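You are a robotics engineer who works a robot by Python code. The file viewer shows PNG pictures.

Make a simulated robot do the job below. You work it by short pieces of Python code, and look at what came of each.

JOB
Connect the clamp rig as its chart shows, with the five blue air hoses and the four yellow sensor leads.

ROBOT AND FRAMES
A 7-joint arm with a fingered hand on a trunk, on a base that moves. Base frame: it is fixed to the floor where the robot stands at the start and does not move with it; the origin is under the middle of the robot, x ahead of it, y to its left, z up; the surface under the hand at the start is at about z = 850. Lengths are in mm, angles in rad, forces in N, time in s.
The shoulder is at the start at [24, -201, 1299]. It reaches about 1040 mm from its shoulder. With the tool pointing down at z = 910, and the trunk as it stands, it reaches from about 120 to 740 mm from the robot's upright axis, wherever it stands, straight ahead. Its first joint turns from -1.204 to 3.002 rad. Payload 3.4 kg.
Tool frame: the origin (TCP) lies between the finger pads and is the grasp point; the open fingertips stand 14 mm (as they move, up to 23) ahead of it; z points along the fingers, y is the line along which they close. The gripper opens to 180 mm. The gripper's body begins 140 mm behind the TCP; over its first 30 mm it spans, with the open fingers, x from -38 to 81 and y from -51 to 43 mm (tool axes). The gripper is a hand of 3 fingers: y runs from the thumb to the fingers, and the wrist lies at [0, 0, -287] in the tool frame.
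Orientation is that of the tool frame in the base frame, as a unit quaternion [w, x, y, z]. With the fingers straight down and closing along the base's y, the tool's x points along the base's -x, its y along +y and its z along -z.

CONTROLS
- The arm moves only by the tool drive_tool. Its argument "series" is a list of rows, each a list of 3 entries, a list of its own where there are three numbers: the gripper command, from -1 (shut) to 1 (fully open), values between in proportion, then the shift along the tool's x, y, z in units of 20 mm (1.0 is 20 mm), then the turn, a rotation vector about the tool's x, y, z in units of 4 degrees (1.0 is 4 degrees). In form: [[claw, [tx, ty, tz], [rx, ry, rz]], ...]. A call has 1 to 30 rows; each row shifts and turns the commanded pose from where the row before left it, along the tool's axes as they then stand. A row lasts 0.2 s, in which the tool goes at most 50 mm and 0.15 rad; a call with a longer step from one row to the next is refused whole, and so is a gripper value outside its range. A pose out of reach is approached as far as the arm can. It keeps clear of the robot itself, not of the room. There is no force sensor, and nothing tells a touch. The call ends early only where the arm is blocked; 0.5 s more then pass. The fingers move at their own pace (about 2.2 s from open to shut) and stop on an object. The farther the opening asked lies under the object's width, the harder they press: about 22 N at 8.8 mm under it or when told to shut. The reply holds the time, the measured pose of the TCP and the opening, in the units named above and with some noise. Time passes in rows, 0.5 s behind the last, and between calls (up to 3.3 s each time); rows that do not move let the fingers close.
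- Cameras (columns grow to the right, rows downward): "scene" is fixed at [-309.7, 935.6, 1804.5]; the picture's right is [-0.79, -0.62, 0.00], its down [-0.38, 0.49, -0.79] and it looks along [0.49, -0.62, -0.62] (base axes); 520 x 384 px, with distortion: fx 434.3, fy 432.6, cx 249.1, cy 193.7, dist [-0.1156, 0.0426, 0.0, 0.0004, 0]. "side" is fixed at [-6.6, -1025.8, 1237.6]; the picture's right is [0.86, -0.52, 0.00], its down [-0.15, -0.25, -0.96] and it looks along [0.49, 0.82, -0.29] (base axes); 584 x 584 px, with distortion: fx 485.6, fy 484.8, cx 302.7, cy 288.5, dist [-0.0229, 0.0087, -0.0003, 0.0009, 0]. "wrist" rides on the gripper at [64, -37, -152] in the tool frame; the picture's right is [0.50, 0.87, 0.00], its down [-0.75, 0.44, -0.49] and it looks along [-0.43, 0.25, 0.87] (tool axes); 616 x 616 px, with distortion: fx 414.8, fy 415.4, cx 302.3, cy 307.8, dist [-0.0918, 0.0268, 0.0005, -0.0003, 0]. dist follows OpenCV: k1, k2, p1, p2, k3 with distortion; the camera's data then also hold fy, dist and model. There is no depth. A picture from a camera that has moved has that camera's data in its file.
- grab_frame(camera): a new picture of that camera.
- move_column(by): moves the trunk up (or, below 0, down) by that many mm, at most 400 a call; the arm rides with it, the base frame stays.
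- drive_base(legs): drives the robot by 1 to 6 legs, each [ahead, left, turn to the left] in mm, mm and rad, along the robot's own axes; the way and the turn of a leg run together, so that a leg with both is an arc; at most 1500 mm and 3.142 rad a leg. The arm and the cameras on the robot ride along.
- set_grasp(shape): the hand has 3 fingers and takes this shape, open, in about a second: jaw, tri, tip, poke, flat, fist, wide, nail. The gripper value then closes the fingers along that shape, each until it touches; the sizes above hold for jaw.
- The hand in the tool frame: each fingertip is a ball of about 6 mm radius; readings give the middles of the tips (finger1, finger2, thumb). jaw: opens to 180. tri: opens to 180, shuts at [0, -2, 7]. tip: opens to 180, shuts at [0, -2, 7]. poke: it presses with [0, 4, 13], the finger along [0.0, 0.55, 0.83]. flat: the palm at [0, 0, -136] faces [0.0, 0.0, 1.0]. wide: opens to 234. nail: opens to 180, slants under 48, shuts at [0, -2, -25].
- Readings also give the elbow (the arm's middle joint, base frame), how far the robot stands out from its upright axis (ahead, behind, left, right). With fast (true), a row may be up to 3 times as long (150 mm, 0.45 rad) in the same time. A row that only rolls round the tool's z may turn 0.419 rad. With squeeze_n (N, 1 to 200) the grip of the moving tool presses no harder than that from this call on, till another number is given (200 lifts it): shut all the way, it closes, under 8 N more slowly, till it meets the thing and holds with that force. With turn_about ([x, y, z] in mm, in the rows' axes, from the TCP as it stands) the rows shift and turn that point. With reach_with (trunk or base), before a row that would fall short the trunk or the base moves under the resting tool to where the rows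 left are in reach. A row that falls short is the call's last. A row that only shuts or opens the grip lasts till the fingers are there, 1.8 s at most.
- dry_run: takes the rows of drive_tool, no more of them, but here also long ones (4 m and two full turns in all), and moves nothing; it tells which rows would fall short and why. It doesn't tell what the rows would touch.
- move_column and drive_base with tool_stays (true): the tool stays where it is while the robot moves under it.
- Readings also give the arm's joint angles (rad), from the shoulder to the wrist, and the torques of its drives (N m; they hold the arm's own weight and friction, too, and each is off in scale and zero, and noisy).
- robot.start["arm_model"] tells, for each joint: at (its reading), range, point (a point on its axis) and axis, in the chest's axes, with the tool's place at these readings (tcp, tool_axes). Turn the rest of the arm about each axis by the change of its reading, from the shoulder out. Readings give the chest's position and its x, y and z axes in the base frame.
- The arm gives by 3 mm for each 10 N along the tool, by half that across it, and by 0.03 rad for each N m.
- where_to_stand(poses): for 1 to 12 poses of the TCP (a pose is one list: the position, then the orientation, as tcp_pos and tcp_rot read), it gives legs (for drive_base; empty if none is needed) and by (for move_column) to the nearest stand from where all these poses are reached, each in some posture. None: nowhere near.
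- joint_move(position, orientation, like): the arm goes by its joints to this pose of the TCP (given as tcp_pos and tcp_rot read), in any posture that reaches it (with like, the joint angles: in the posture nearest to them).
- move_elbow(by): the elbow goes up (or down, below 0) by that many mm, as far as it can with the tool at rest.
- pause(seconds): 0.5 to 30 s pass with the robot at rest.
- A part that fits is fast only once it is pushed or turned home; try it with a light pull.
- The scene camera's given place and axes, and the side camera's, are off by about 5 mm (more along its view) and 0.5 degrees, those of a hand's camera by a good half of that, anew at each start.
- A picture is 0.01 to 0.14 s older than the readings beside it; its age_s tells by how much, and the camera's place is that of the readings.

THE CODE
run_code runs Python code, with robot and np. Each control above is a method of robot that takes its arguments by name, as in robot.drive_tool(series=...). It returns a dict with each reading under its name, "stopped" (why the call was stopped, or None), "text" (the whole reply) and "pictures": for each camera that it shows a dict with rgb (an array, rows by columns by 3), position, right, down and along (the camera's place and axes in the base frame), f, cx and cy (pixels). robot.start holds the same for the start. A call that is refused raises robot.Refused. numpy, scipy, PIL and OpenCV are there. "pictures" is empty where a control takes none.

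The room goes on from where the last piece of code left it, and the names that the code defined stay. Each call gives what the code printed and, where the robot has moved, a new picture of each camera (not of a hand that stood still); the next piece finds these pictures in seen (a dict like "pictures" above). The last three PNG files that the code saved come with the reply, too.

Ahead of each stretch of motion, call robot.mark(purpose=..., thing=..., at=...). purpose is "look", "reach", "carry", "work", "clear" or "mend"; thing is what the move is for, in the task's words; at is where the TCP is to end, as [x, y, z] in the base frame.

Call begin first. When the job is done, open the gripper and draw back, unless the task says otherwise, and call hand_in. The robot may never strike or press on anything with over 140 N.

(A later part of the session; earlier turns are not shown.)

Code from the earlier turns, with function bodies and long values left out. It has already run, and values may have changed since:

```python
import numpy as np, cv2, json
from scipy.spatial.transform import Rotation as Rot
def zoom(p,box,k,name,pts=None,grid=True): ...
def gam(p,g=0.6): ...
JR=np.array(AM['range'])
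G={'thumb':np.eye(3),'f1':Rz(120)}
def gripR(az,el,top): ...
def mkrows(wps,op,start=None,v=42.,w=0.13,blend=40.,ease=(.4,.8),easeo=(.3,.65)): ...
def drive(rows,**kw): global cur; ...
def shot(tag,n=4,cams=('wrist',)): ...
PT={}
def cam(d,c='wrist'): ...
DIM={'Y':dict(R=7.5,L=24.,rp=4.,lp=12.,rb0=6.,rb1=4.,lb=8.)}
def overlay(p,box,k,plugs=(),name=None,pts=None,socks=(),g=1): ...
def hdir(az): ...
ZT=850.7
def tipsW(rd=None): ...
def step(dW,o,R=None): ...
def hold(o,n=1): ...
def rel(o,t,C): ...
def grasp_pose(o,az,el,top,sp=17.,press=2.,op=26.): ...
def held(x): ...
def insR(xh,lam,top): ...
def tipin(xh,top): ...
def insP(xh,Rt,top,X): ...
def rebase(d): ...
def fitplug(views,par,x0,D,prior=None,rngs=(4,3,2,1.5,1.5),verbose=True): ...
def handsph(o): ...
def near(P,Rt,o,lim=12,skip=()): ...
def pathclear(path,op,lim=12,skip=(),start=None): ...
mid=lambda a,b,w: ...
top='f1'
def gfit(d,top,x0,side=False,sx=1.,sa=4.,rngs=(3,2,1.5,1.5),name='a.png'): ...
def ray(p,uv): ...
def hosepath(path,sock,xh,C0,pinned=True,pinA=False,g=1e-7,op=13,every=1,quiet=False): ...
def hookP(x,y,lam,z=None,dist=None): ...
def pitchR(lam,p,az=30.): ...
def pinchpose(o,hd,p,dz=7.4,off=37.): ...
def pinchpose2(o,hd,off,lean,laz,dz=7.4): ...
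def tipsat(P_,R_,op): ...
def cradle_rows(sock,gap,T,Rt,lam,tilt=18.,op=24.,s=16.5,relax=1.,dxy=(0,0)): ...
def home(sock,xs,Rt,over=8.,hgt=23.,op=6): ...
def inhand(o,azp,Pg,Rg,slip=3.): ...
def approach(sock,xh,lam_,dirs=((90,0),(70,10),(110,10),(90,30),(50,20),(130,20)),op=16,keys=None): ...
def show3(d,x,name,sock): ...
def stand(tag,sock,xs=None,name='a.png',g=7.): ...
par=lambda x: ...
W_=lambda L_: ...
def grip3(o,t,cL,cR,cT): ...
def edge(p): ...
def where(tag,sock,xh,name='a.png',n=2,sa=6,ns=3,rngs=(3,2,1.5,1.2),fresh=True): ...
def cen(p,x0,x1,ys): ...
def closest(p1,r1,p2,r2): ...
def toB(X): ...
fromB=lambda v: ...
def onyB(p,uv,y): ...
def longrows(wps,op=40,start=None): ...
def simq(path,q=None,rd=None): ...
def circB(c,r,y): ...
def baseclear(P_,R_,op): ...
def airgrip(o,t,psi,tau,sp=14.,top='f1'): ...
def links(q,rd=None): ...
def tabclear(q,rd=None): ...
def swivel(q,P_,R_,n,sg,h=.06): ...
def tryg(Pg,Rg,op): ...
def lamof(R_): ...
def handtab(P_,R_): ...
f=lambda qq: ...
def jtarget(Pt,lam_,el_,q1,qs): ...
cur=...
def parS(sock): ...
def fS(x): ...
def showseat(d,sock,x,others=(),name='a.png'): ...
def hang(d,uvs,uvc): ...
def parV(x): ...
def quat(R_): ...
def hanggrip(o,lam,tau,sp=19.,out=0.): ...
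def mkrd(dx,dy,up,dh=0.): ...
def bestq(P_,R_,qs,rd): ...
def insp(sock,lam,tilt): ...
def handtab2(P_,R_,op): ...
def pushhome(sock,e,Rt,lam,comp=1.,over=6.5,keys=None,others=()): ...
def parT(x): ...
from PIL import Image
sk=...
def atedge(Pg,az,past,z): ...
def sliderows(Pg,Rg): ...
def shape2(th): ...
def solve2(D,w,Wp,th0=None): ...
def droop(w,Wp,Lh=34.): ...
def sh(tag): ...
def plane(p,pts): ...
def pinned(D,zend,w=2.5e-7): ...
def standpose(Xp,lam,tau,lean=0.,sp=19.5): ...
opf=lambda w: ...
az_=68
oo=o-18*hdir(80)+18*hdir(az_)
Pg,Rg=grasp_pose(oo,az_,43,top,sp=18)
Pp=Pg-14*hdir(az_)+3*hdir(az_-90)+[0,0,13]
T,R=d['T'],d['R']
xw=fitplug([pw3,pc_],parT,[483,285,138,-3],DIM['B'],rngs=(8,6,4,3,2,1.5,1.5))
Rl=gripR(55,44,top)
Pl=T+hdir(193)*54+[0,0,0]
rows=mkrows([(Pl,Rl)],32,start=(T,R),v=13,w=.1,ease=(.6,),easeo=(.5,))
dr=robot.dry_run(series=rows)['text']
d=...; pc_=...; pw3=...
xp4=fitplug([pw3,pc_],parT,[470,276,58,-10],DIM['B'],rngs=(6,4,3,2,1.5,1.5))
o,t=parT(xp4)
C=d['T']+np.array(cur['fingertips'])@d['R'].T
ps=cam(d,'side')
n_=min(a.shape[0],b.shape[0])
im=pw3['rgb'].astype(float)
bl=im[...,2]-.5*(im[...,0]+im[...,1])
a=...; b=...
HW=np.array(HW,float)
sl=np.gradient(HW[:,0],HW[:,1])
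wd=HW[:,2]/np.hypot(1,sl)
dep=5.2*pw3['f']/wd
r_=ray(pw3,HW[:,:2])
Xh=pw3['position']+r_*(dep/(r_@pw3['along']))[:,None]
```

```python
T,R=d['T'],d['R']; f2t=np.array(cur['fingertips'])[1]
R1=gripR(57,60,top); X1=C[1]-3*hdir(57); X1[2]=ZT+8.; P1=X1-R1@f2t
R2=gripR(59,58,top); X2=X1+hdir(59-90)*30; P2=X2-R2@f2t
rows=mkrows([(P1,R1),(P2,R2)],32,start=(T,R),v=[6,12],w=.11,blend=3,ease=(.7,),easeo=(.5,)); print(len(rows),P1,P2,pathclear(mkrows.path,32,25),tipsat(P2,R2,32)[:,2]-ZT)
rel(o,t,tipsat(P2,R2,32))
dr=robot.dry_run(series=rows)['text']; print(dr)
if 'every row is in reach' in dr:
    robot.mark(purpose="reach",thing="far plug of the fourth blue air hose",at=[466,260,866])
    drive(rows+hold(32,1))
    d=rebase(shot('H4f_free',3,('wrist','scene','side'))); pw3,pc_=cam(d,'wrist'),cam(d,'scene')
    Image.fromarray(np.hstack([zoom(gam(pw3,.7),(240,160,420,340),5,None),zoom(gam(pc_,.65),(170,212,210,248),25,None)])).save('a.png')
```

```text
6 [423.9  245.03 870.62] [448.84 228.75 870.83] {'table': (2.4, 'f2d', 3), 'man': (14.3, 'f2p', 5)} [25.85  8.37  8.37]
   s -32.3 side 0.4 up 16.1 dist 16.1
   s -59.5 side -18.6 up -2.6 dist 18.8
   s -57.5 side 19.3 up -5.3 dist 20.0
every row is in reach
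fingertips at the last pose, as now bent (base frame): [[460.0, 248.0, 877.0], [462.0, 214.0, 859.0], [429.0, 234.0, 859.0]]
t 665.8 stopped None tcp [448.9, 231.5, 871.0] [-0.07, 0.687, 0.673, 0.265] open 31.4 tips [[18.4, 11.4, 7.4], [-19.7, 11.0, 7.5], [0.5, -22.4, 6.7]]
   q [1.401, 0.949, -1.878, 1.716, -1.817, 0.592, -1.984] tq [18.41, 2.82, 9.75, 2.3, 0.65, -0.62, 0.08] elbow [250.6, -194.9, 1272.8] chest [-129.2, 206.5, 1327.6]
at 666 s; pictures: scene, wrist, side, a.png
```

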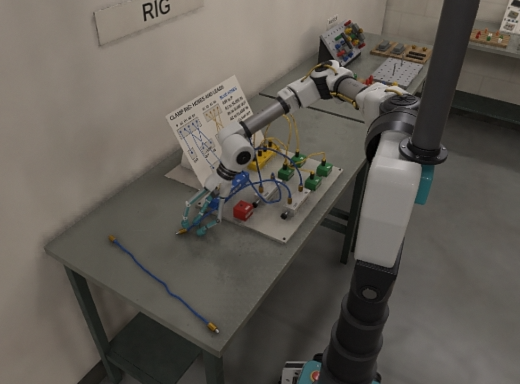

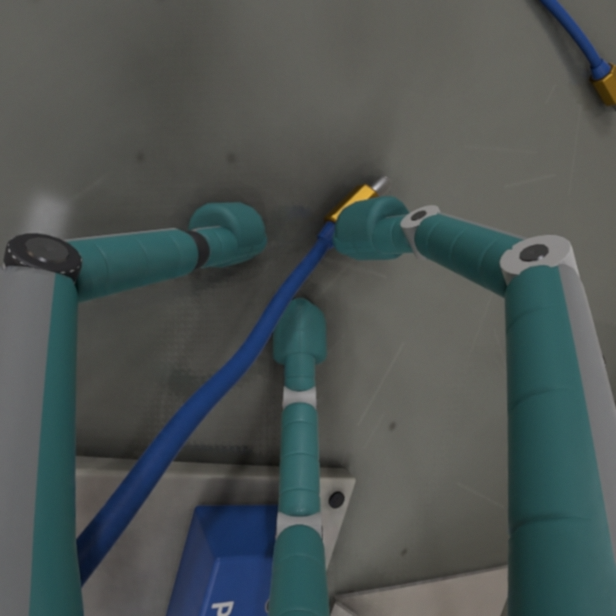

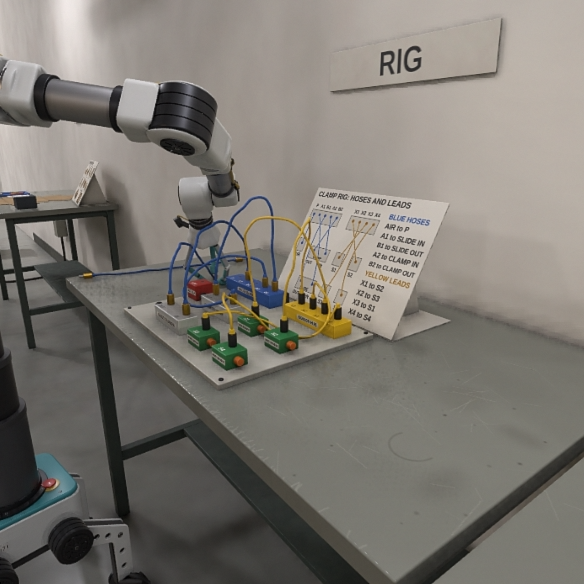

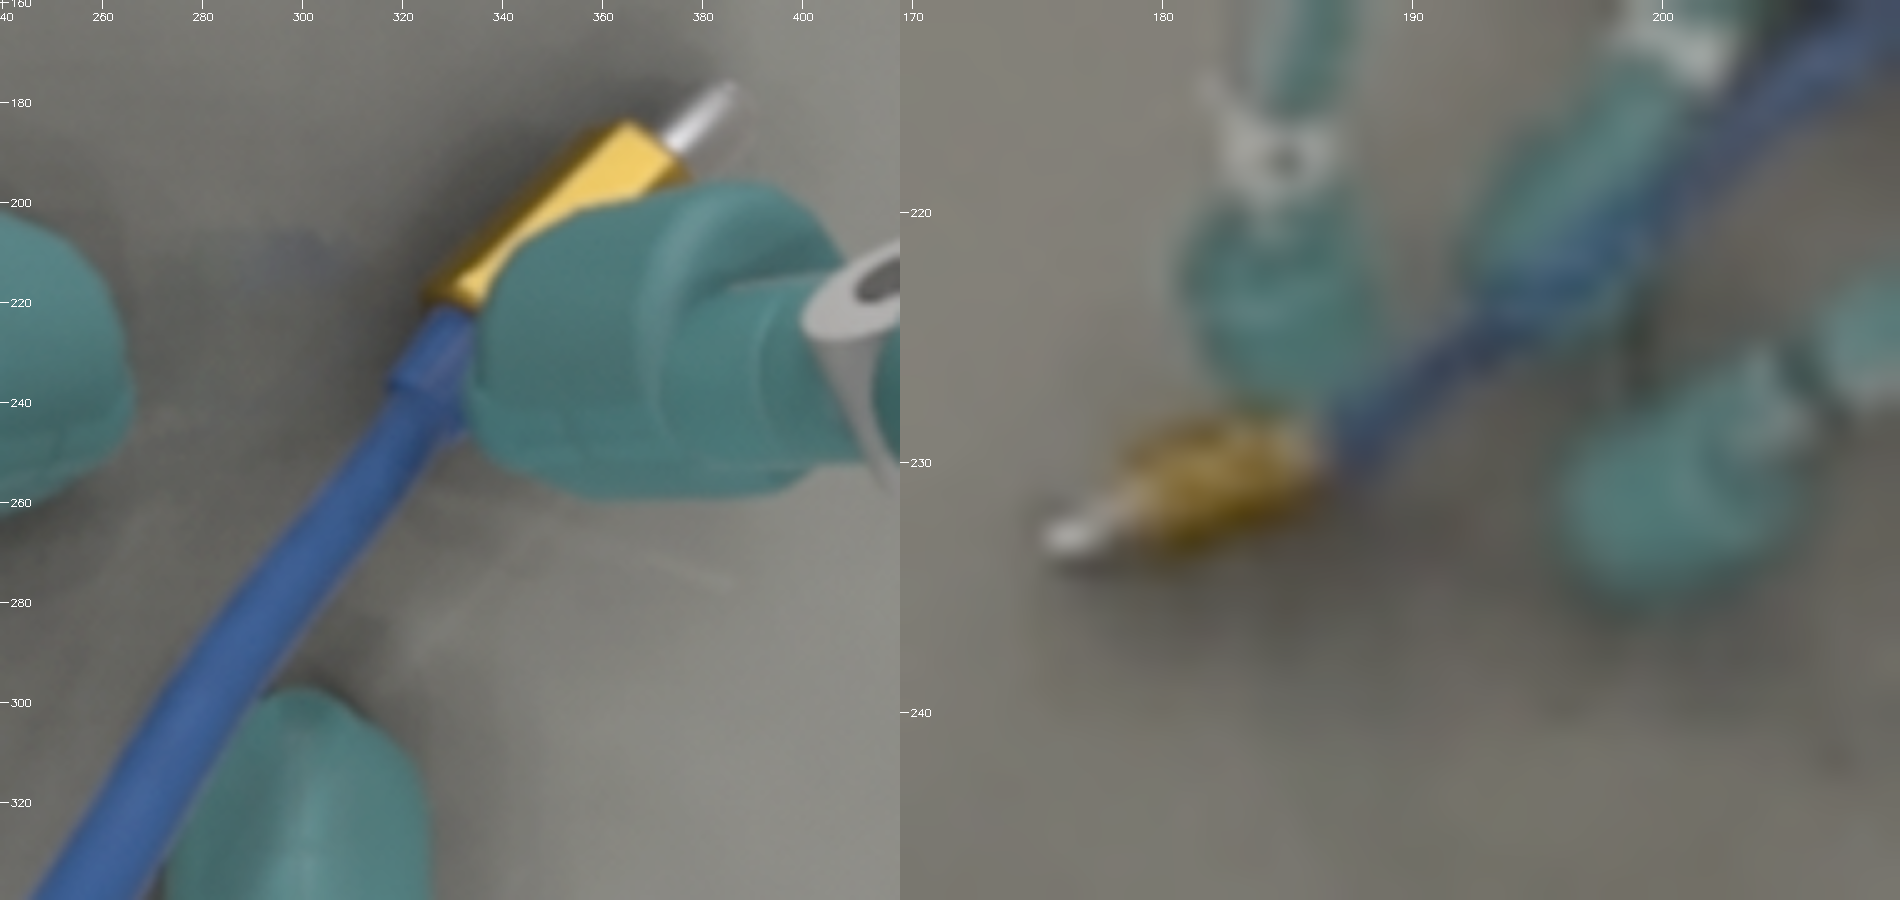

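```python
T,R=d['T'],d['R']
xf=fitplug([pw3,pc_],lambda y:parT([*y,0]),xp4[:3],DIM['B'],rngs=(6,4,3,2,1.5,1.5)); o,t=parT([*xf,0]); overlay(pw3,(300,165,410,265),8,[(o,t,DIM['B'])],'a.png',g=.7)
S,N=handsph(26)
for el in(36,38,40,42):
    P_,R_=grasp_pose(o,xf[2],el,top,sp=18.5,press=1.); Cc=P_+S[:,:3]@R_.T; z=Cc[:,2]-ZT-S[:,3]; print(el,{n:round(z[N==n].min(),1) for n in('f2d','f2m','f2p','thd','thm')},near(P_,R_,26,30,skip=('table',)))
for azn,lam in((64,62),(66,66)):
    Xp=np.r_[PT['SOUT'][:2]+305*hdir(azn)[:2],ZT]; Ps_,Rs=standpose(Xp,lam,40,4,18.5); q_,m,j,e=bestq(Ps_,Rs,cur['joint angles'],cur); print(Xp,Ps_,near(Ps_,Rs,20,30),q_.round(2),m,j)
```

```text
fit [476.29 276.79  59.74] n [63, 11] med 0.10 sd [0.17 0.15 0.48]
36 {'f2d': np.float64(-1.0), 'f2m': np.float64(3.5), 'f2p': np.float64(25.2), 'thd': np.float64(-1.0), 'thm': np.float64(3.5)} {'man': (20.4, 'f2p'), '~H2': (21.6, 'wrist'), 'air': (22.4, 'palm'), '~H1': (24.0, 'wrist'), 'plate': (27.6, 'f2p'), '~H3': (28.2, 'wrist')}
38 {'f2d': np.float64(-1.0), 'f2m': np.float64(4.6), 'f2p': np.float64(27.8), 'thd': np.float64(-1.0), 'thm': np.float64(4.6)} {'man': (22.8, 'f2p'), 'air': (27.9, 'palm'), '~H3': (28.6, 'wrist'), '~H1': (28.7, 'wrist'), '~H2': (29.6, 'wrist'), 'plate': (29.9, 'f2p')}
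40 {'f2d': np.float64(-1.0), 'f2m': np.float64(5.6), 'f2p': np.float64(30.3), 'thd': np.float64(-1.0), 'thm': np.float64(5.6)} {'man': (25.1, 'f2p')}
42 {'f2d': np.float64(-1.0), 'f2m': np.float64(6.6), 'f2p': np.float64(32.8), 'thd': np.float64(-1.0), 'thm': np.float64(6.6)} {'man': (27.2, 'f2p')}
[391.95 249.98 850.7 ] [397.05 259.57 880.92] {'table': (8.1, 'f1d')} [ 1.37 -0.1  -2.18  0.42 -1.34  1.88 -2.41] 0.12 6
[382.3  254.48 850.7 ] [386.72 264.4  880.92] {'table': (8.1, 'f1d')} [ 1.4  -0.08 -2.18  0.54 -1.35  1.86 -2.38] 0.15 6
at 666 s; pictures: a.png
```

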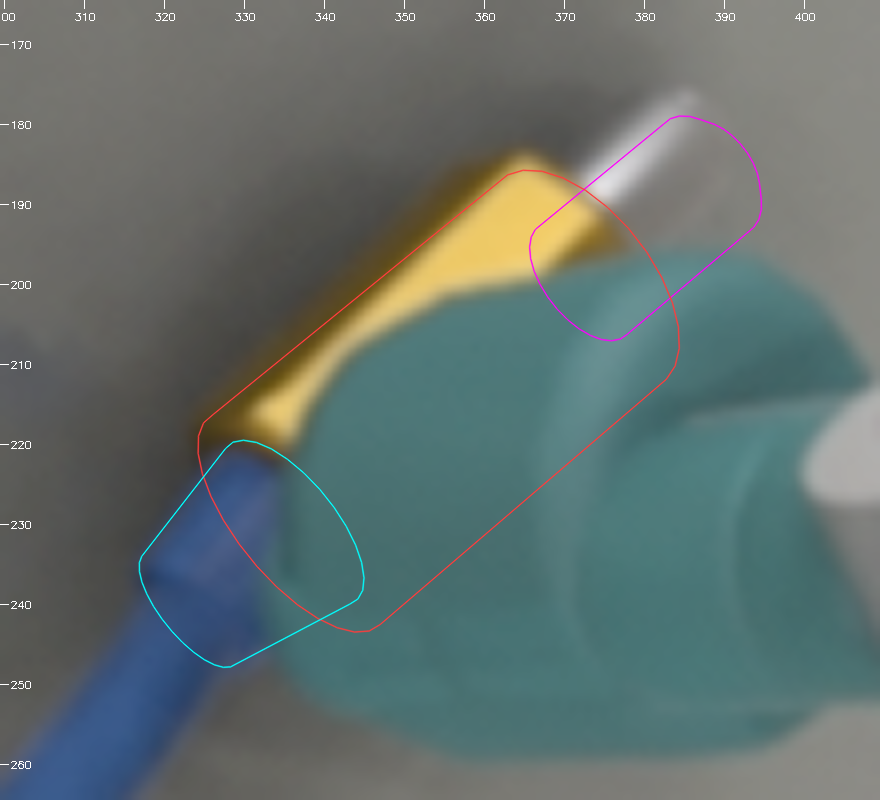

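```python
o=np.array([475.7,277.1,858.2]); azp=61.; OP=10
Pg,Rg=grasp_pose(o,azp,39,top,sp=18.,press=1.5)
rows=mkrows([(Pg-4*hdir(azp)+[0,0,3],Rg),(Pg,Rg)],lambda w:30 if w<.7 else 26,start=(T,R),v=[13,5],w=.11,blend=4,ease=(.7,),easeo=(.6,))
for P_,R_ in mkrows.path: v=tipsat(P_,R_,28)-o; s=v@hdir(azp); print(P_.round(1),s.round(1),np.linalg.norm(v-np.outer(s,hdir(azp)),axis=1).round(1))
dr=robot.dry_run(series=rows)['text']; print(dr)
if 'every row is in reach' in dr:
    drive(rows+[step([0,0,-.2],26,Rg),step([0,0,-.2],21,Rg),step([0,0,0],21,Rg)]+hold(OP,2),squeeze_n=10)
    d=rebase(shot('H4f_pinch',2,('wrist','side','scene')))
    t=hdir(azp); Rf=d['R']@G['f1']; pg=Rf.T@(o-17*t-d['T']); tg=Rf.T@t; xh0=np.r_[pg,np.degrees(np.arctan2(-tg[1],tg[2])),np.degrees(np.arcsin(tg[0]))]; print(xh0)
    xh=gfit(d,'f1',xh0,sa=6,rngs=(4,3,2,1.5,1.5))
```

```text
[452.1 236.9 870.4] [-26.3 -51.1 -50.1] [18.3 16.  18.7]
[456.9 244.8 870.3] [-17.8 -40.5 -39.9] [20.1 16.5 18.1]
[461.8 252.6 870.1] [ -9.5 -29.8 -29.6] [21.9 17.  17.6]
[465.5 258.7 868.7] [ -3.  -21.9 -21.9] [21.6 17.4 17.4]
[466.6 260.7 867. ] [ -0.7 -19.6 -19.6] [19.9 17.6 17.6]
every row is in reach
fingertips at the last pose, as now bent (base frame): [[476.0, 275.0, 880.0], [483.0, 248.0, 855.0], [449.0, 266.0, 854.0]]
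t 669.2 stopped None tcp [468.3, 257.4, 866.9] [-0.116, 0.632, 0.644, 0.415] open 8.9 tips [[10.6, 6.2, 8.1], [-9.3, 5.9, 8.0], [-0.8, -11.3, 7.9]]
   q [1.218, 0.99, -1.862, 1.637, -1.641, 0.119, -2.321] tq [16.65, 4.18, 7.99, 3.36, 0.51, -0.5, 0.12] elbow [232.4, -212.7, 1236.3] chest [-130.5, 205.8, 1327.4]
[-3.22  4.89  8.35 38.94  0.07]
fit [-2.22  4.03  8.01 37.91 -6.66] n [27] med 0.00 sd [0.37 0.39 0.94 2.99 1.47]
   s -7.2 side -2.4 up 13.1 dist 13.3
   s -19.0 side -11.9 up 0.1 dist 11.9
   s -17.7 side 7.1 up -2.4 dist 7.5
tip [ -5.59 -13.66  30.73]
at 669 s; pictures: scene, wrist, side, a.png
```

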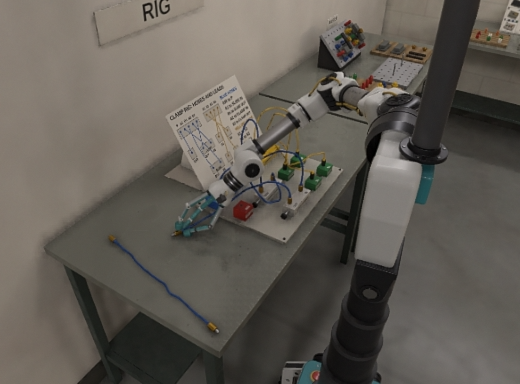

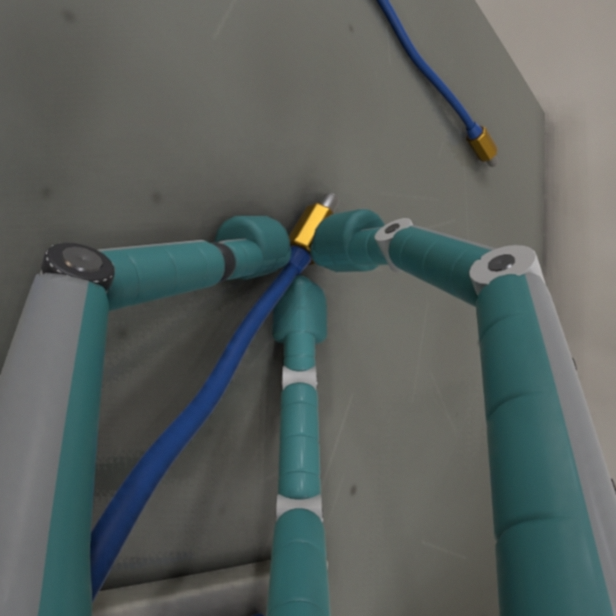

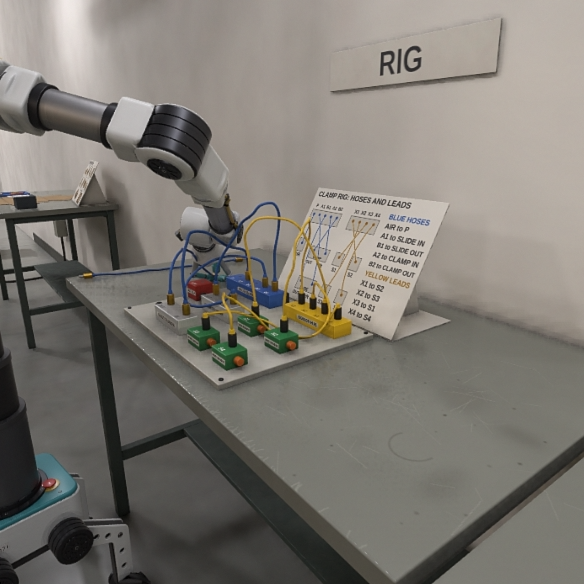

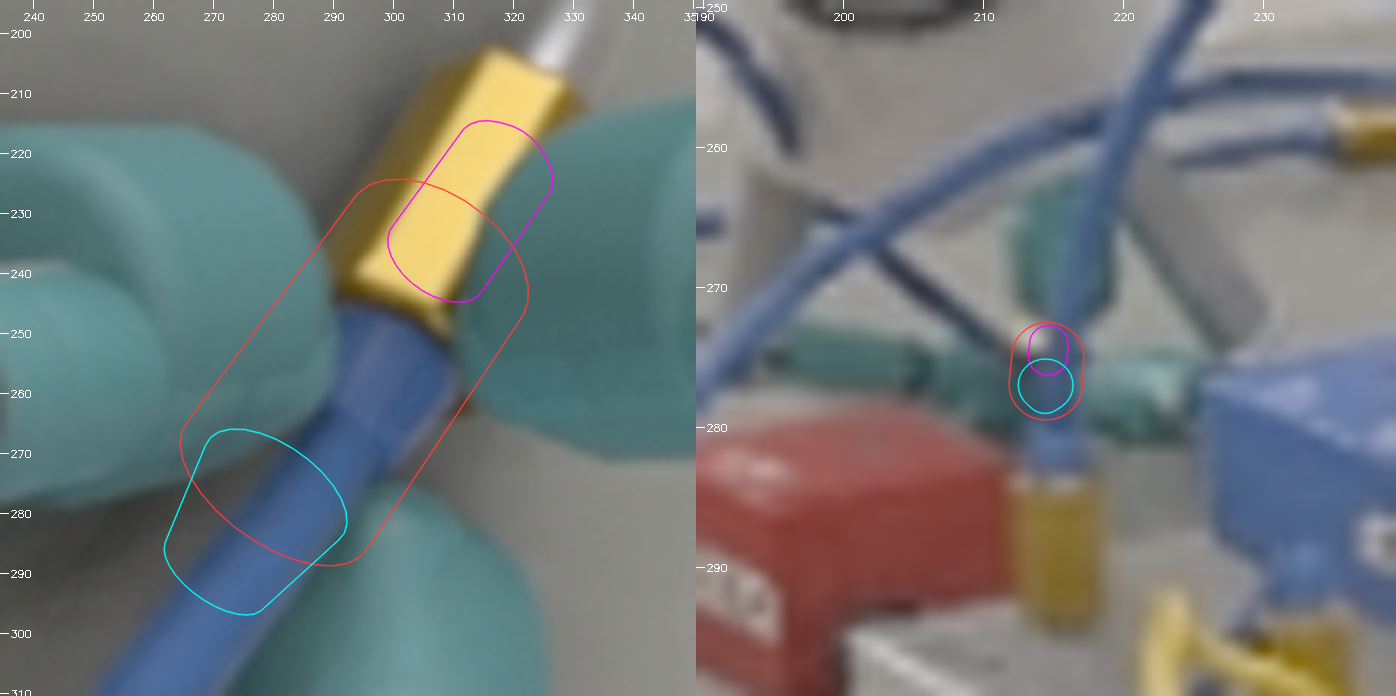

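```python
pw3,pc_=cam(d,'wrist'),cam(d,'scene')
xf=fitplug([pw3,pc_],lambda y:parT([*y,0]),[482,289,64],DIM['B'],rngs=(8,6,4,3,2,1.5,1.5)); o,t=parT([*xf,0]); overlay(pw3,(270,180,360,290),8,[(o,t,DIM['B'])],'a.png',g=.7); print(np.linalg.norm((o-PT['SOUT'])[:2]))
rel(o,t,d['T']+np.array(cur['fingertips'])@d['R'].T)
for azn,lam in((66,66),(73,76),(80,82),(86,88)):
    Xp=np.r_[PT['SOUT'][:2]+305*hdir(azn)[:2],ZT]; Ps_,Rs=standpose(Xp,lam,45,4,18.5); q_,m,j,e=bestq(Ps_,Rs,[1.4,0,-2.1,.7,-1.35,1.8,-2.3],cur); print(Xp.round(),Ps_.round(),near(Ps_,Rs,20,30),q_.round(2),m,j,round(e,1))
```

```text
fit [480.14 292.09  73.45] n [82, 8] med 0.18 sd [0.16 0.12 0.57]
386.32336055942574
   s -22.6 side 0.5 up 14.2 dist 14.2
   s -35.4 side -8.7 up 2.1 dist 9.0
   s -32.1 side 9.8 up -1.9 dist 10.0
[382. 254. 851.] [387. 264. 880.] {'table': (4.2, 'f1m')} [ 1.31 -0.21 -2.16  0.25 -1.46  1.97 -2.53] 0.04 6 0.7
[347. 268. 851.] [350. 278. 880.] {'table': (4.2, 'f1m')} [ 1.4  -0.15 -2.2   0.64 -1.41  1.9  -2.37] 0.11 6 0.1
[311. 276. 851.] [313. 287. 880.] {'table': (4.2, 'f1m')} [ 1.44 -0.15 -2.21  0.85 -1.4   1.86 -2.28] 0.15 6 0.1
[280. 280. 851.] [280. 291. 880.] {'table': (4.2, 'f1m')} [ 1.46 -0.16 -2.21  1.01 -1.42  1.83 -2.21] 0.17 6 0.1
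at 669 s; pictures: a.png
```

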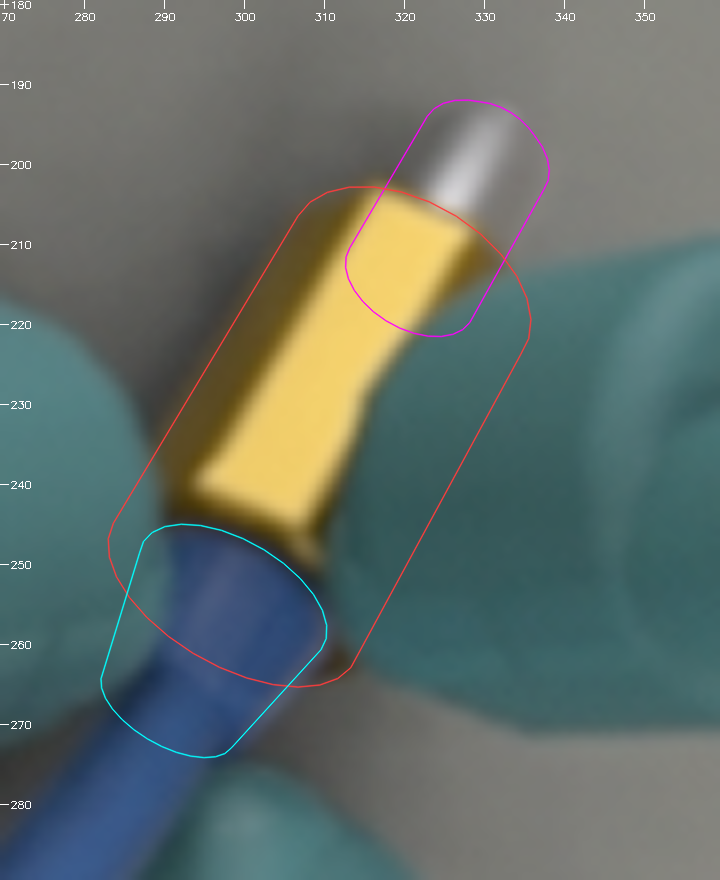

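```python
T,R=d['T'],d['R']; azp=xf[2]; azh=62; oo=o-18*hdir(azp)+18*hdir(azh)
Pg,Rg=grasp_pose(oo,azh,45,top,sp=18.,press=1.2)
rows=[step([0,0,1.],29,R)]+mkrows([(T+[1,2,3],mid(R,Rg,.8)),(Pg+[0,0,1.2],Rg),(Pg,Rg)],29,start=(T+[0,0,1],R),v=[4,7,3],w=.06,blend=2,ease=(),easeo=())
dr=robot.dry_run(series=rows)['text']; print(dr,Pg)
if 'every row is in reach' in dr:
    robot.mark(purpose="mend",thing="far plug of the fourth blue air hose, which slid ahead of the tips",at=Pg.tolist())
    drive(rows+hold(29,1))
    d=rebase(shot('H4f_down',3,('wrist','scene'))); pw3,pc_=cam(d,'wrist'),cam(d,'scene')
    xf=fitplug([pw3],lambda y:parT([*y,0]),xf,DIM['B'],rngs=(8,6,4,3,2,1.5,1.5)); o,t=parT([*xf,0]); overlay(pw3,(240,195,360,315),7,[(o,t,DIM['B'])],'a.png',g=.7)
    rel(o,t,d['T']+np.array(cur['fingertips'])@d['R'].T); print(tipsW()[:,2]-ZT)
```

```text
every row is in reach
fingertips at the last pose, as now bent (base frame): [[480.0, 288.0, 870.0], [483.0, 273.0, 857.0], [465.0, 281.0, 858.0]] [475.15 275.08 867.17]
t 670.9 stopped None tcp [472.7, 274.9, 870.7] [-0.107, 0.64, 0.665, 0.369] open 27.5 tips [[18.9, 9.9, 7.5], [-17.9, 10.0, 8.0], [0.6, -21.3, 6.3]]
   q [1.286, 0.922, -1.848, 1.618, -1.717, 0.291, -2.196] tq [15.34, 2.13, 6.0, 1.47, 0.12, 0.37, 0.03] elbow [251.2, -189.9, 1244.8] chest [-132.2, 205.2, 1328.0]
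fit [479.8  292.19  73.9 ] n [151] med 0.17 sd [0.11 0.09 0.36]
   s 1.8 side 3.7 up 22.5 dist 22.8
   s -23.6 side -14.0 up 2.6 dist 14.2
   s -17.1 side 21.4 up -2.7 dist 21.6
[29.7   6.8   8.29]
at 671 s; pictures: scene, wrist, side, a.png
```

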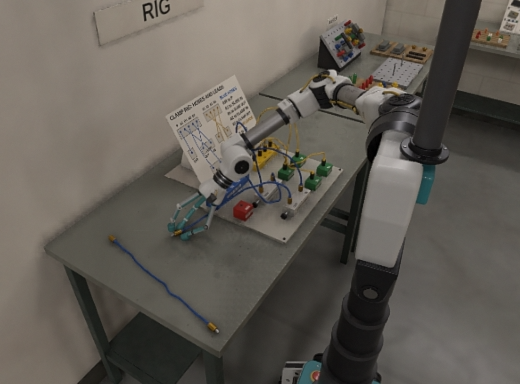

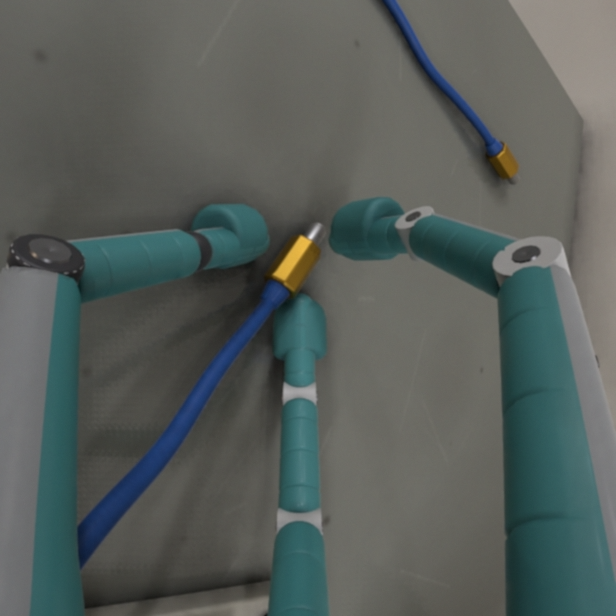

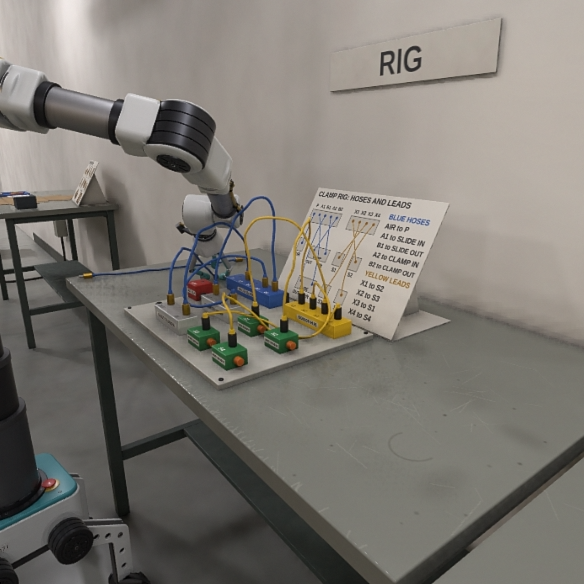

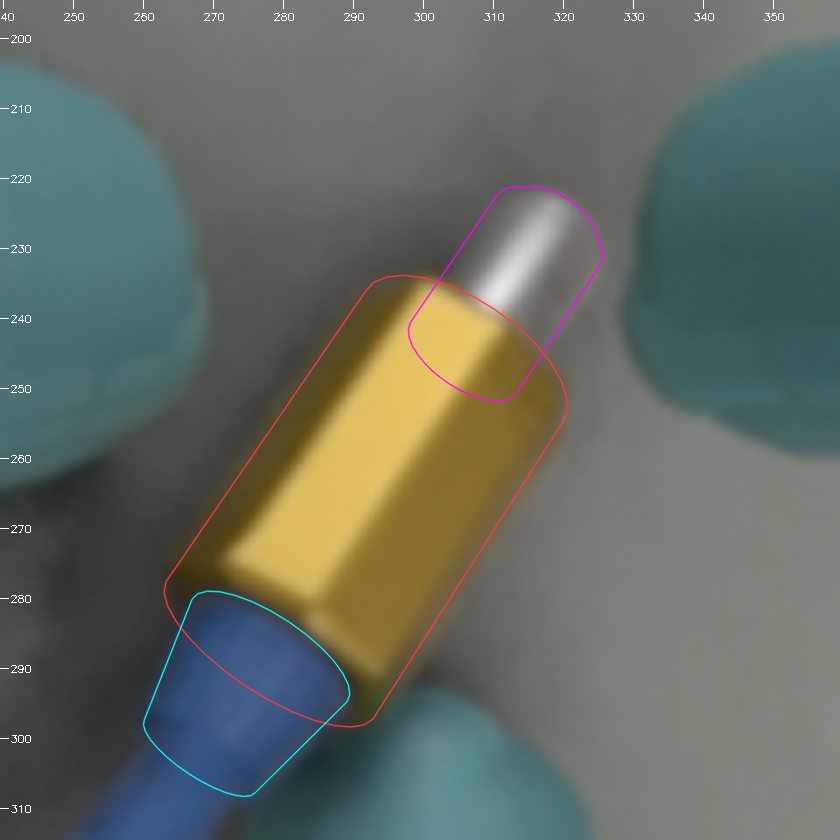

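```python
R=d['R']; shf=3.6*hdir(74-90)+3.2*hdir(74)
drive([step(shf*.4+[0,0,3.],26,R),step(shf*.6,26,R),step([0,0,-1.2],21,R),step([0,0,0],21,R)]+hold(OP,2),squeeze_n=10)
d=rebase(shot('H4f_pinch2',2,('wrist','side','scene')))
t=hdir(66); Rf=d['R']@G['f1']; pg=Rf.T@(o-17*hdir(74)-d['T']); tg=Rf.T@t; xh0=np.r_[pg,np.degrees(np.arctan2(-tg[1],tg[2])),np.degrees(np.arcsin(tg[0]))]; print(xh0)
xh=gfit(d,'f1',xh0,sa=6,rngs=(6,4,3,2,1.5,1.5))
```

```text
t 672.9 stopped None tcp [478.2, 276.3, 869.8] [-0.104, 0.64, 0.666, 0.37] open 16.6 tips [[5.9, 4.5, 4.2], [-10.8, 7.3, 7.0], [0.2, -12.2, 5.9]]
   q [1.285, 0.915, -1.847, 1.604, -1.714, 0.29, -2.203] tq [17.78, 3.93, 8.26, 2.79, 0.54, -0.33, 0.12] elbow [250.8, -185.2, 1244.4] chest [-130.2, 206.1, 1327.8]
[-1.89 10.77  6.62 44.83 -3.87]
fit [-0.02  7.67  5.52 37.33 -6.62] n [67] med 0.28 sd [0.32 0.26 0.87 1.34 0.69]
   s -9.1 side -0.7 up 12.9 dist 12.9
   s -16.0 side -11.8 up 1.8 dist 12.0
   s -14.4 side 10.5 up 0.2 dist 10.5
tip [-3.37 -9.8  28.43]
at 673 s; pictures: scene, wrist, side, a.png
```

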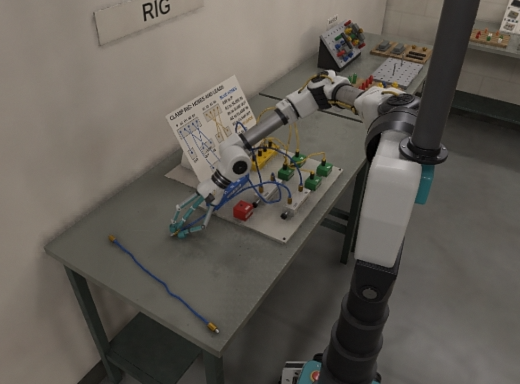

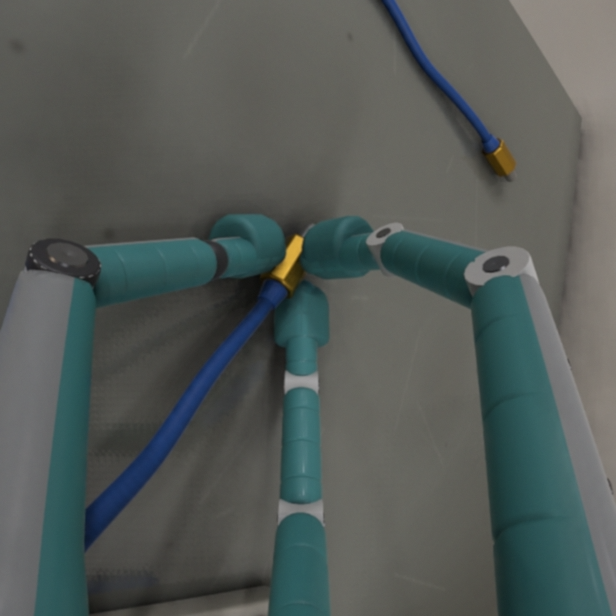

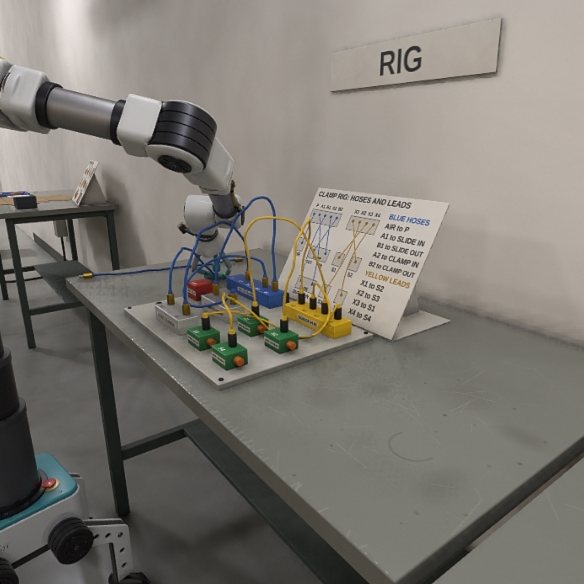

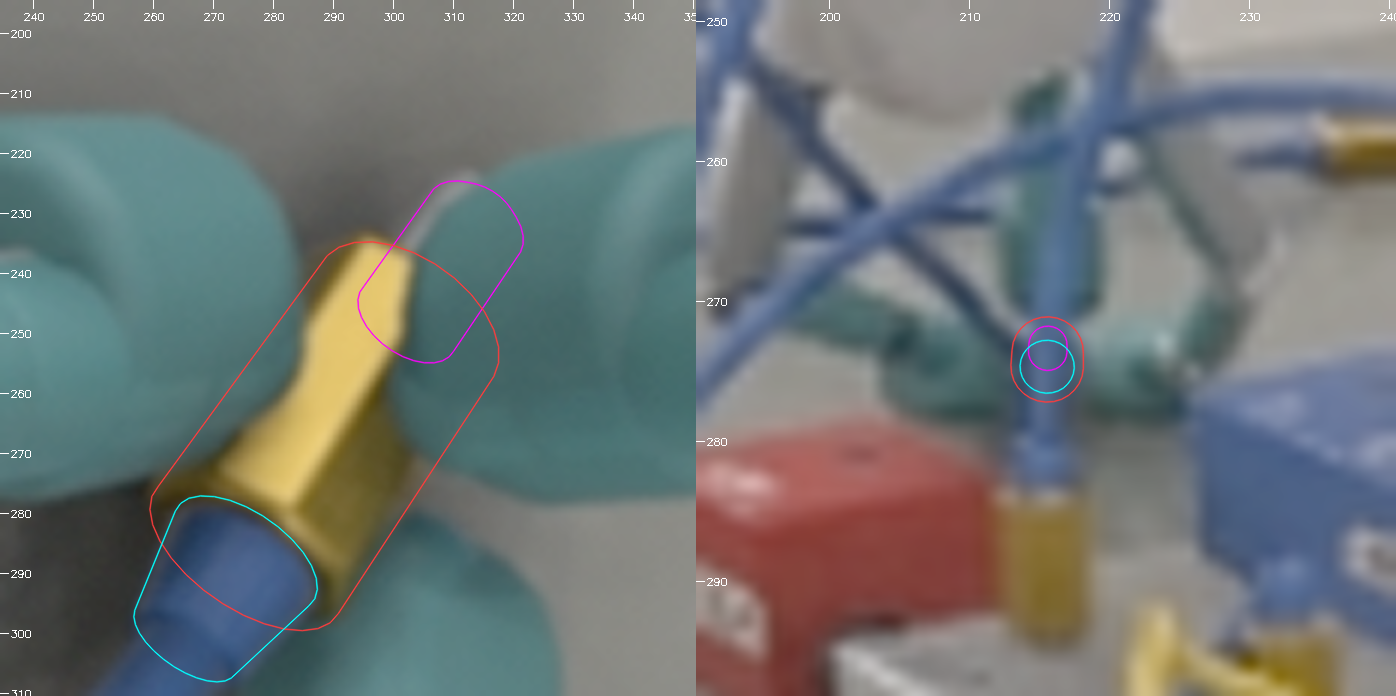

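```python
R=d['R']; print(tipsW()[:,2]-ZT)
drive([step([0,0,0],22,R),step(-2.2*hdir(66)+[0,0,-1.6],22,R),step([0,0,-2.0],22,R),step([0,0,-.2],22,R)]+hold(OP,2),squeeze_n=10)
d=rebase(shot('H4f_pinch3',2,('wrist','side','scene'))); print(tipsW()[:,2]-ZT)
xf=fitplug([cam(d,'wrist')],lambda y:parT([*y,0]),[480.5,291.5,68],DIM['B'],rngs=(6,4,3,2,1.5,1.5)); o,t=parT([*xf,0])
Rf=d['R']@G['f1']; pg=Rf.T@(o-17*t-d['T']); tg=Rf.T@t; xh0=np.r_[pg,np.degrees(np.arctan2(-tg[1],tg[2])),np.degrees(np.arcsin(tg[0]))]; print(xh0)
xh=gfit(d,'f1',xh0,sa=3,rngs=(3,2,1.5,1.5))
```

```text
[21.48 10.29 10.8 ]
t 675.1 stopped None tcp [479.1, 277.5, 867.3] [-0.106, 0.639, 0.665, 0.372] open 16.6 tips [[7.7, 3.4, 4.5], [-9.4, 8.0, 5.2], [0.6, -12.1, 6.1]]
   q [1.279, 0.916, -1.847, 1.602, -1.707, 0.281, -2.213] tq [15.81, 4.33, 6.87, 1.85, 0.41, 0.34, 0.11] elbow [254.0, -185.7, 1239.3] chest [-131.0, 206.8, 1328.1]
[19.67 10.32  8.6 ]
fit [476.86 292.83  74.  ] n [36] med 0.00 sd [0.29 0.22 1.48]
[ -5.78   9.92   4.09  44.6  -11.86]
fit [ -5.75   9.85   4.27  42.94 -11.39] n [36] med 0.00 sd [0.36 0.27 0.93 1.94 1.48]
   s -5.6 side -6.8 up 13.4 dist 15.0
   s -16.0 side -17.8 up 4.1 dist 18.3
   s -11.8 side 4.1 up 1.8 dist 4.5
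tip [-11.47  -9.52  25.09]
at 675 s; pictures: scene, wrist, side, a.png
```

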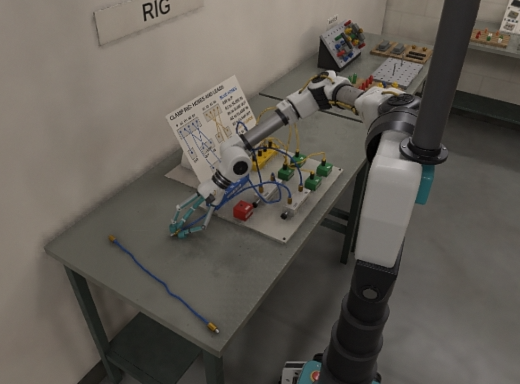

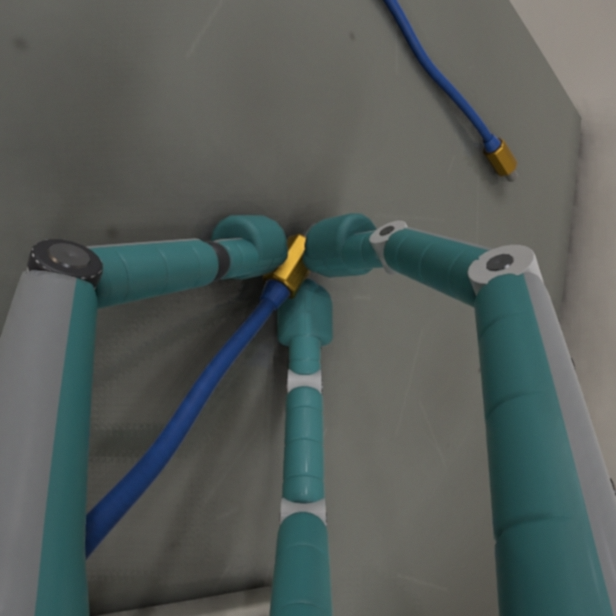

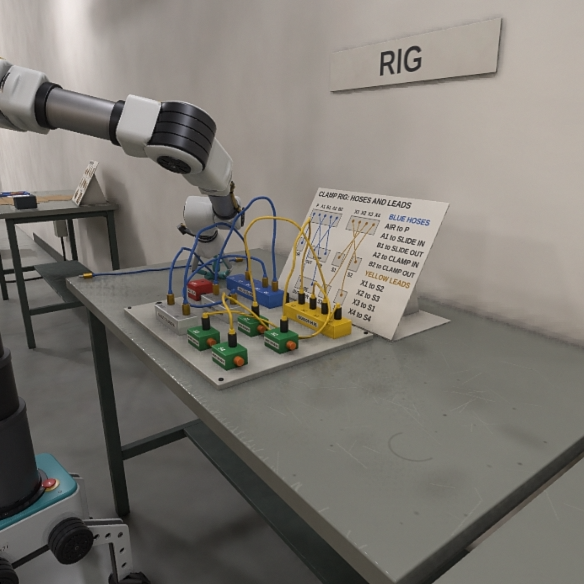

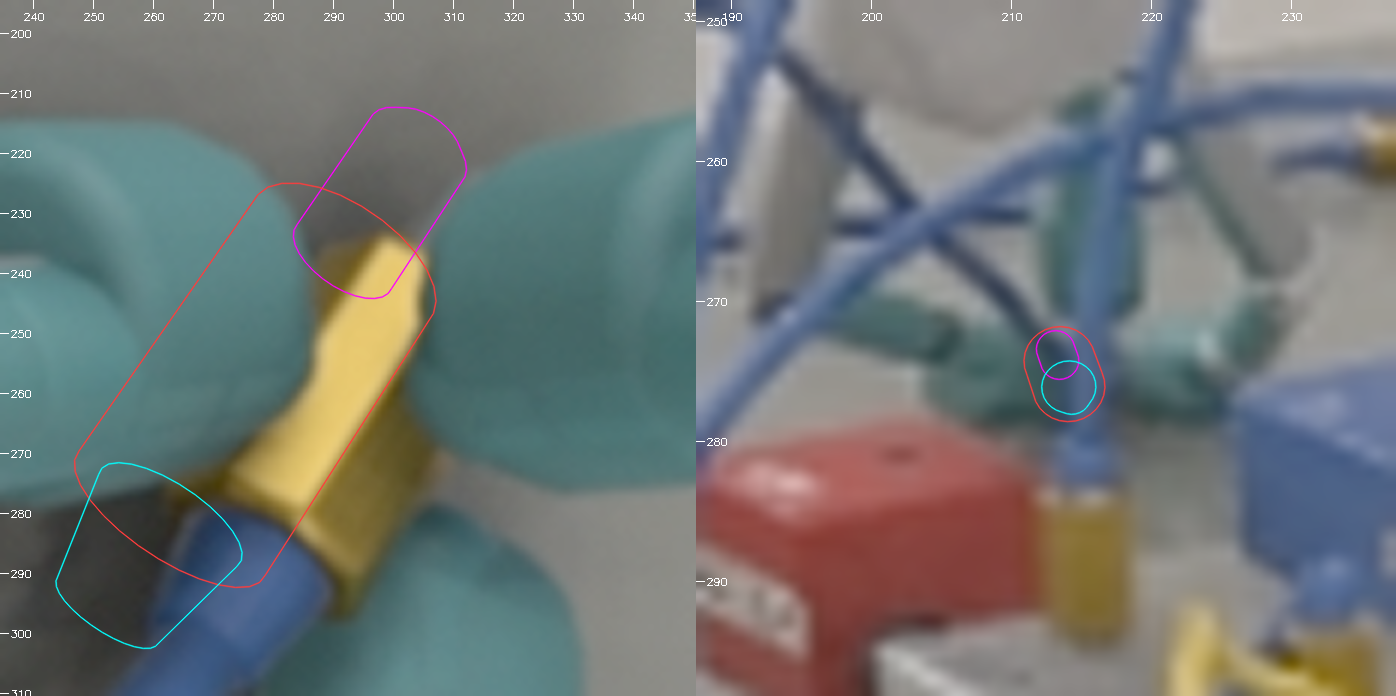

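```python
xh=gfit(d,'f1',[0,7.2,5.5,40,-6.5],sa=4,rngs=(3,2,1.5,1.5)); o_,t_=held(xh); ow=d['T']+d['R']@G[top]@o_; tw=d['R']@G[top]@t_; print(ow-[0,0,ZT],tw,(ow-23.6*tw)[2]-ZT)
sk=sh('H4n_pinch'); print(sk['rd']['fingertips']); x_=gfit(sk,'f1',[0,6.5,6,48,0],sa=4,name='b.png')
```

```text
fit [ 0.15  7.01  5.03 36.05 -8.47] n [75] med 0.23 sd [0.3  0.22 0.85 1.01 0.57]
   s -8.3 side -0.6 up 12.7 dist 12.7
   s -16.9 side -11.7 up 1.9 dist 11.8
   s -13.7 side 10.5 up 0.8 dist 10.6
tip [-4.13 -9.87 28.22]
[484.24 291.98   5.84] [ 0.33  0.93 -0.15] 9.312648504676417
[[10.7, 6.1, 5.5], [-11.1, 7.2, 5.5], [0.2, -13.1, 4.9]]
Traceback (most recent call last):
  File "code462", line 2, in <module>
    sk=sh('H4n_pinch'); print(sk['rd']['fingertips']); x_=gfit(sk,'f1',[0,6.5,6,48,0],sa=4,name='b.png')
                                                          ~~~~^^^^^^^^^^^^^^^^^^^^^^^^^^^^^^^^^^^^^^^^^^
  File "code89", line 2, in gfit
    gw=gcam(d,top); gs=gcam(d,top,'side'); x0=np.array(x0,float)
                       ~~~~^^^^^^^^^^^^^^
  File "code31", line 15, in gcam
    q=cam(d,c); M=(d.get('Rl',d['R'])@G[top]).T; pos=M@(q['position']-d.get('Tl',d['T']))
  File "code11", line 3, in cam
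    def cam(d,c='wrist'): return adj(d[c],CAL[c])
                                     ~^^^
KeyError: 'side'
at 675 s; pictures: a.png
```

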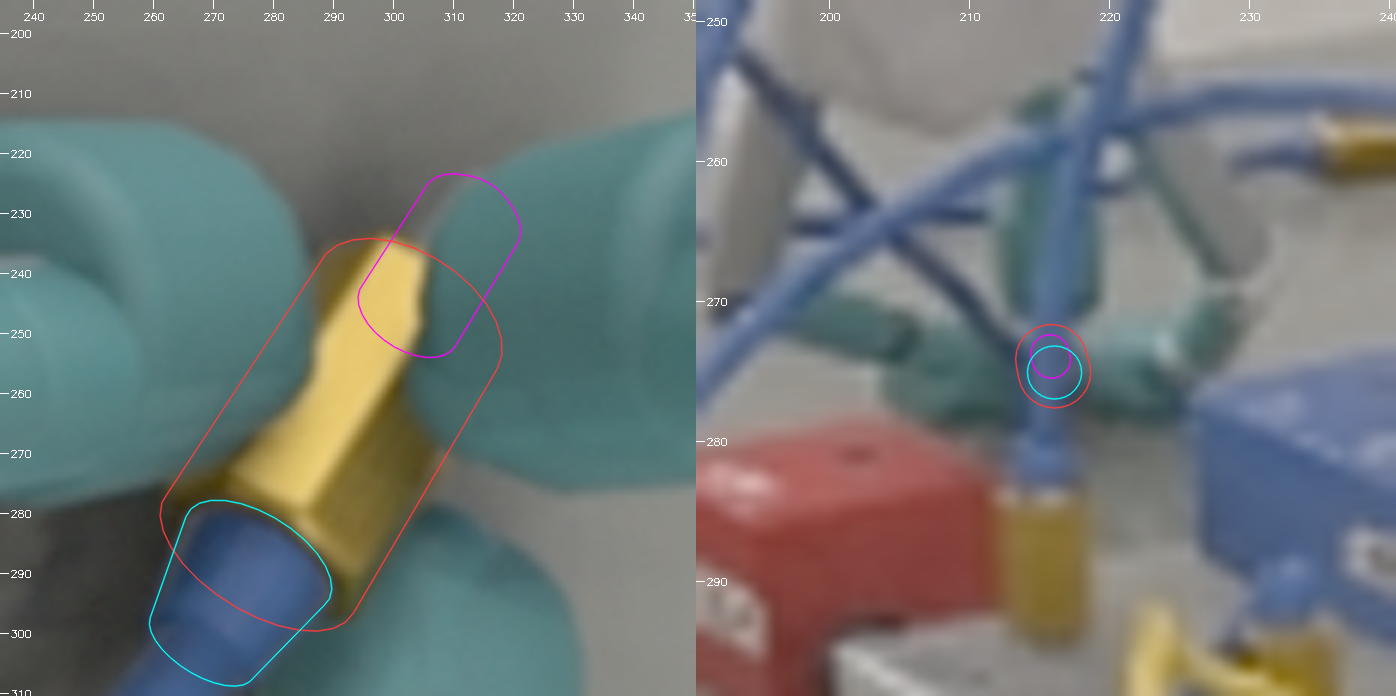

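```python
T,R=d['T'],d['R']; lamS=70
def leanR(xh,lam,lean): return Rot.from_rotvec(hdir(lam+90)*np.radians(lean)).as_matrix()@insR(xh,lam,top)
Rs=leanR(xh,lamS,4); print('plug axis',Rs@G[top]@held(xh)[1],'el',180-np.degrees(np.arcsin(-Rs[2,2])))
Xp=np.r_[PT['SOUT'][:2]+305*hdir(68)[:2],ZT+2.5]; X0=T+R@tipin(xh,top)
W=[(T+[-2,-1,9],R)]+[(insP(xh,mid(R,Rs,w),top,X0*(1-w)+Xp*w+[0,0,z]),mid(R,Rs,w)) for w,z in((.35,9),(.7,7),(1,0))]
rows=mkrows(W,OP,start=(T,R),v=[7,18,18,14],w=.13,blend=[5,20,20],ease=(.6,),easeo=(.3,.7)); print(len(rows),pathclear(mkrows.path,12,15))
res=simq(mkrows.path); Q=np.array([a[0] for a in res]); print(round(max(a[1] for a in res),1),res[-1][0].round(2),np.minimum(Q-JR[:,0],JR[:,1]-Q).min(0).round(2),[a[2].round() for a in res[::4]])
dr=robot.dry_run(series=rows+[step([0,0,-5],OP,Rs)])['text']; print(dr)
if 'every row is in reach' in dr:
    robot.mark(purpose="carry",thing="far plug of the fourth blue air hose, to stand it on its pin for a firm grip",at=W[-1][0].tolist())
    drive(rows+hold(OP,1))
    d=rebase(shot('H4f_stand',2,('wrist','side','scene'))); xs=gfit(d,'f1',xh,side=True,sa=5,rngs=(4,3,2,1.5,1.5))
    o_,t_=held(xs); ow=d['T']+d['R']@G[top]@o_; tw=d['R']@G[top]@t_; print('pin tip',ow+11.5*tw-[0,0,ZT],'lean to f1',np.degrees(-tw@hdir(lamS)),'side',np.degrees(-tw@hdir(lamS+90)))
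```

```text
plug axis [-0.02 -0.07 -1.  ] el 130.82284270858497
15 {'table': (3.4, 'thd', 0)}
0.0 [ 1.45 -0.   -2.09  0.86 -1.51  1.78 -2.14] [1.4  0.4  0.48 0.82 1.06 0.22 0.72] [array([ 249., -188., 1243.]), array([ 290., -131., 1292.]), array([ 323.,  -12., 1314.]), array([ 310.,  124., 1282.])]
every row is in reach
fingertips at the last pose, as now bent (base frame): [[375.0, 271.0, 865.0], [382.0, 256.0, 875.0], [361.0, 263.0, 872.0]]
t 679.5 stopped None tcp [374.4, 267.7, 879.4] [0.183, 0.617, 0.704, -0.299] open 15.5 tips [[5.8, 3.2, 5.2], [-11.1, 6.7, 7.4], [0.5, -12.8, 6.7]]
   q [1.447, -0.005, -2.073, 0.867, -1.524, 1.798, -2.124] tq [25.85, 0.16, 6.56, -0.13, 0.47, 0.44, 0.16] elbow [293.6, 155.3, 1262.8] chest [-130.9, 211.0, 1327.7]
fit [-0.39  7.88  5.68 34.82 -5.67] n [69, 21] med 0.31 sd [0.25 0.23 0.74 1.09 0.57]
   s -9.2 side -0.6 up 12.2 dist 12.2
   s -15.8 side -11.9 up 0.8 dist 11.9
   s -14.0 side 10.7 up 0.6 dist 10.7
tip [-3.26 -8.6  29.37]
pin tip [370.09 255.51   1.18] lean to f1 5.4736252690640645 side 2.720214252369063
at 680 s; pictures: scene, wrist, side, a.png
```

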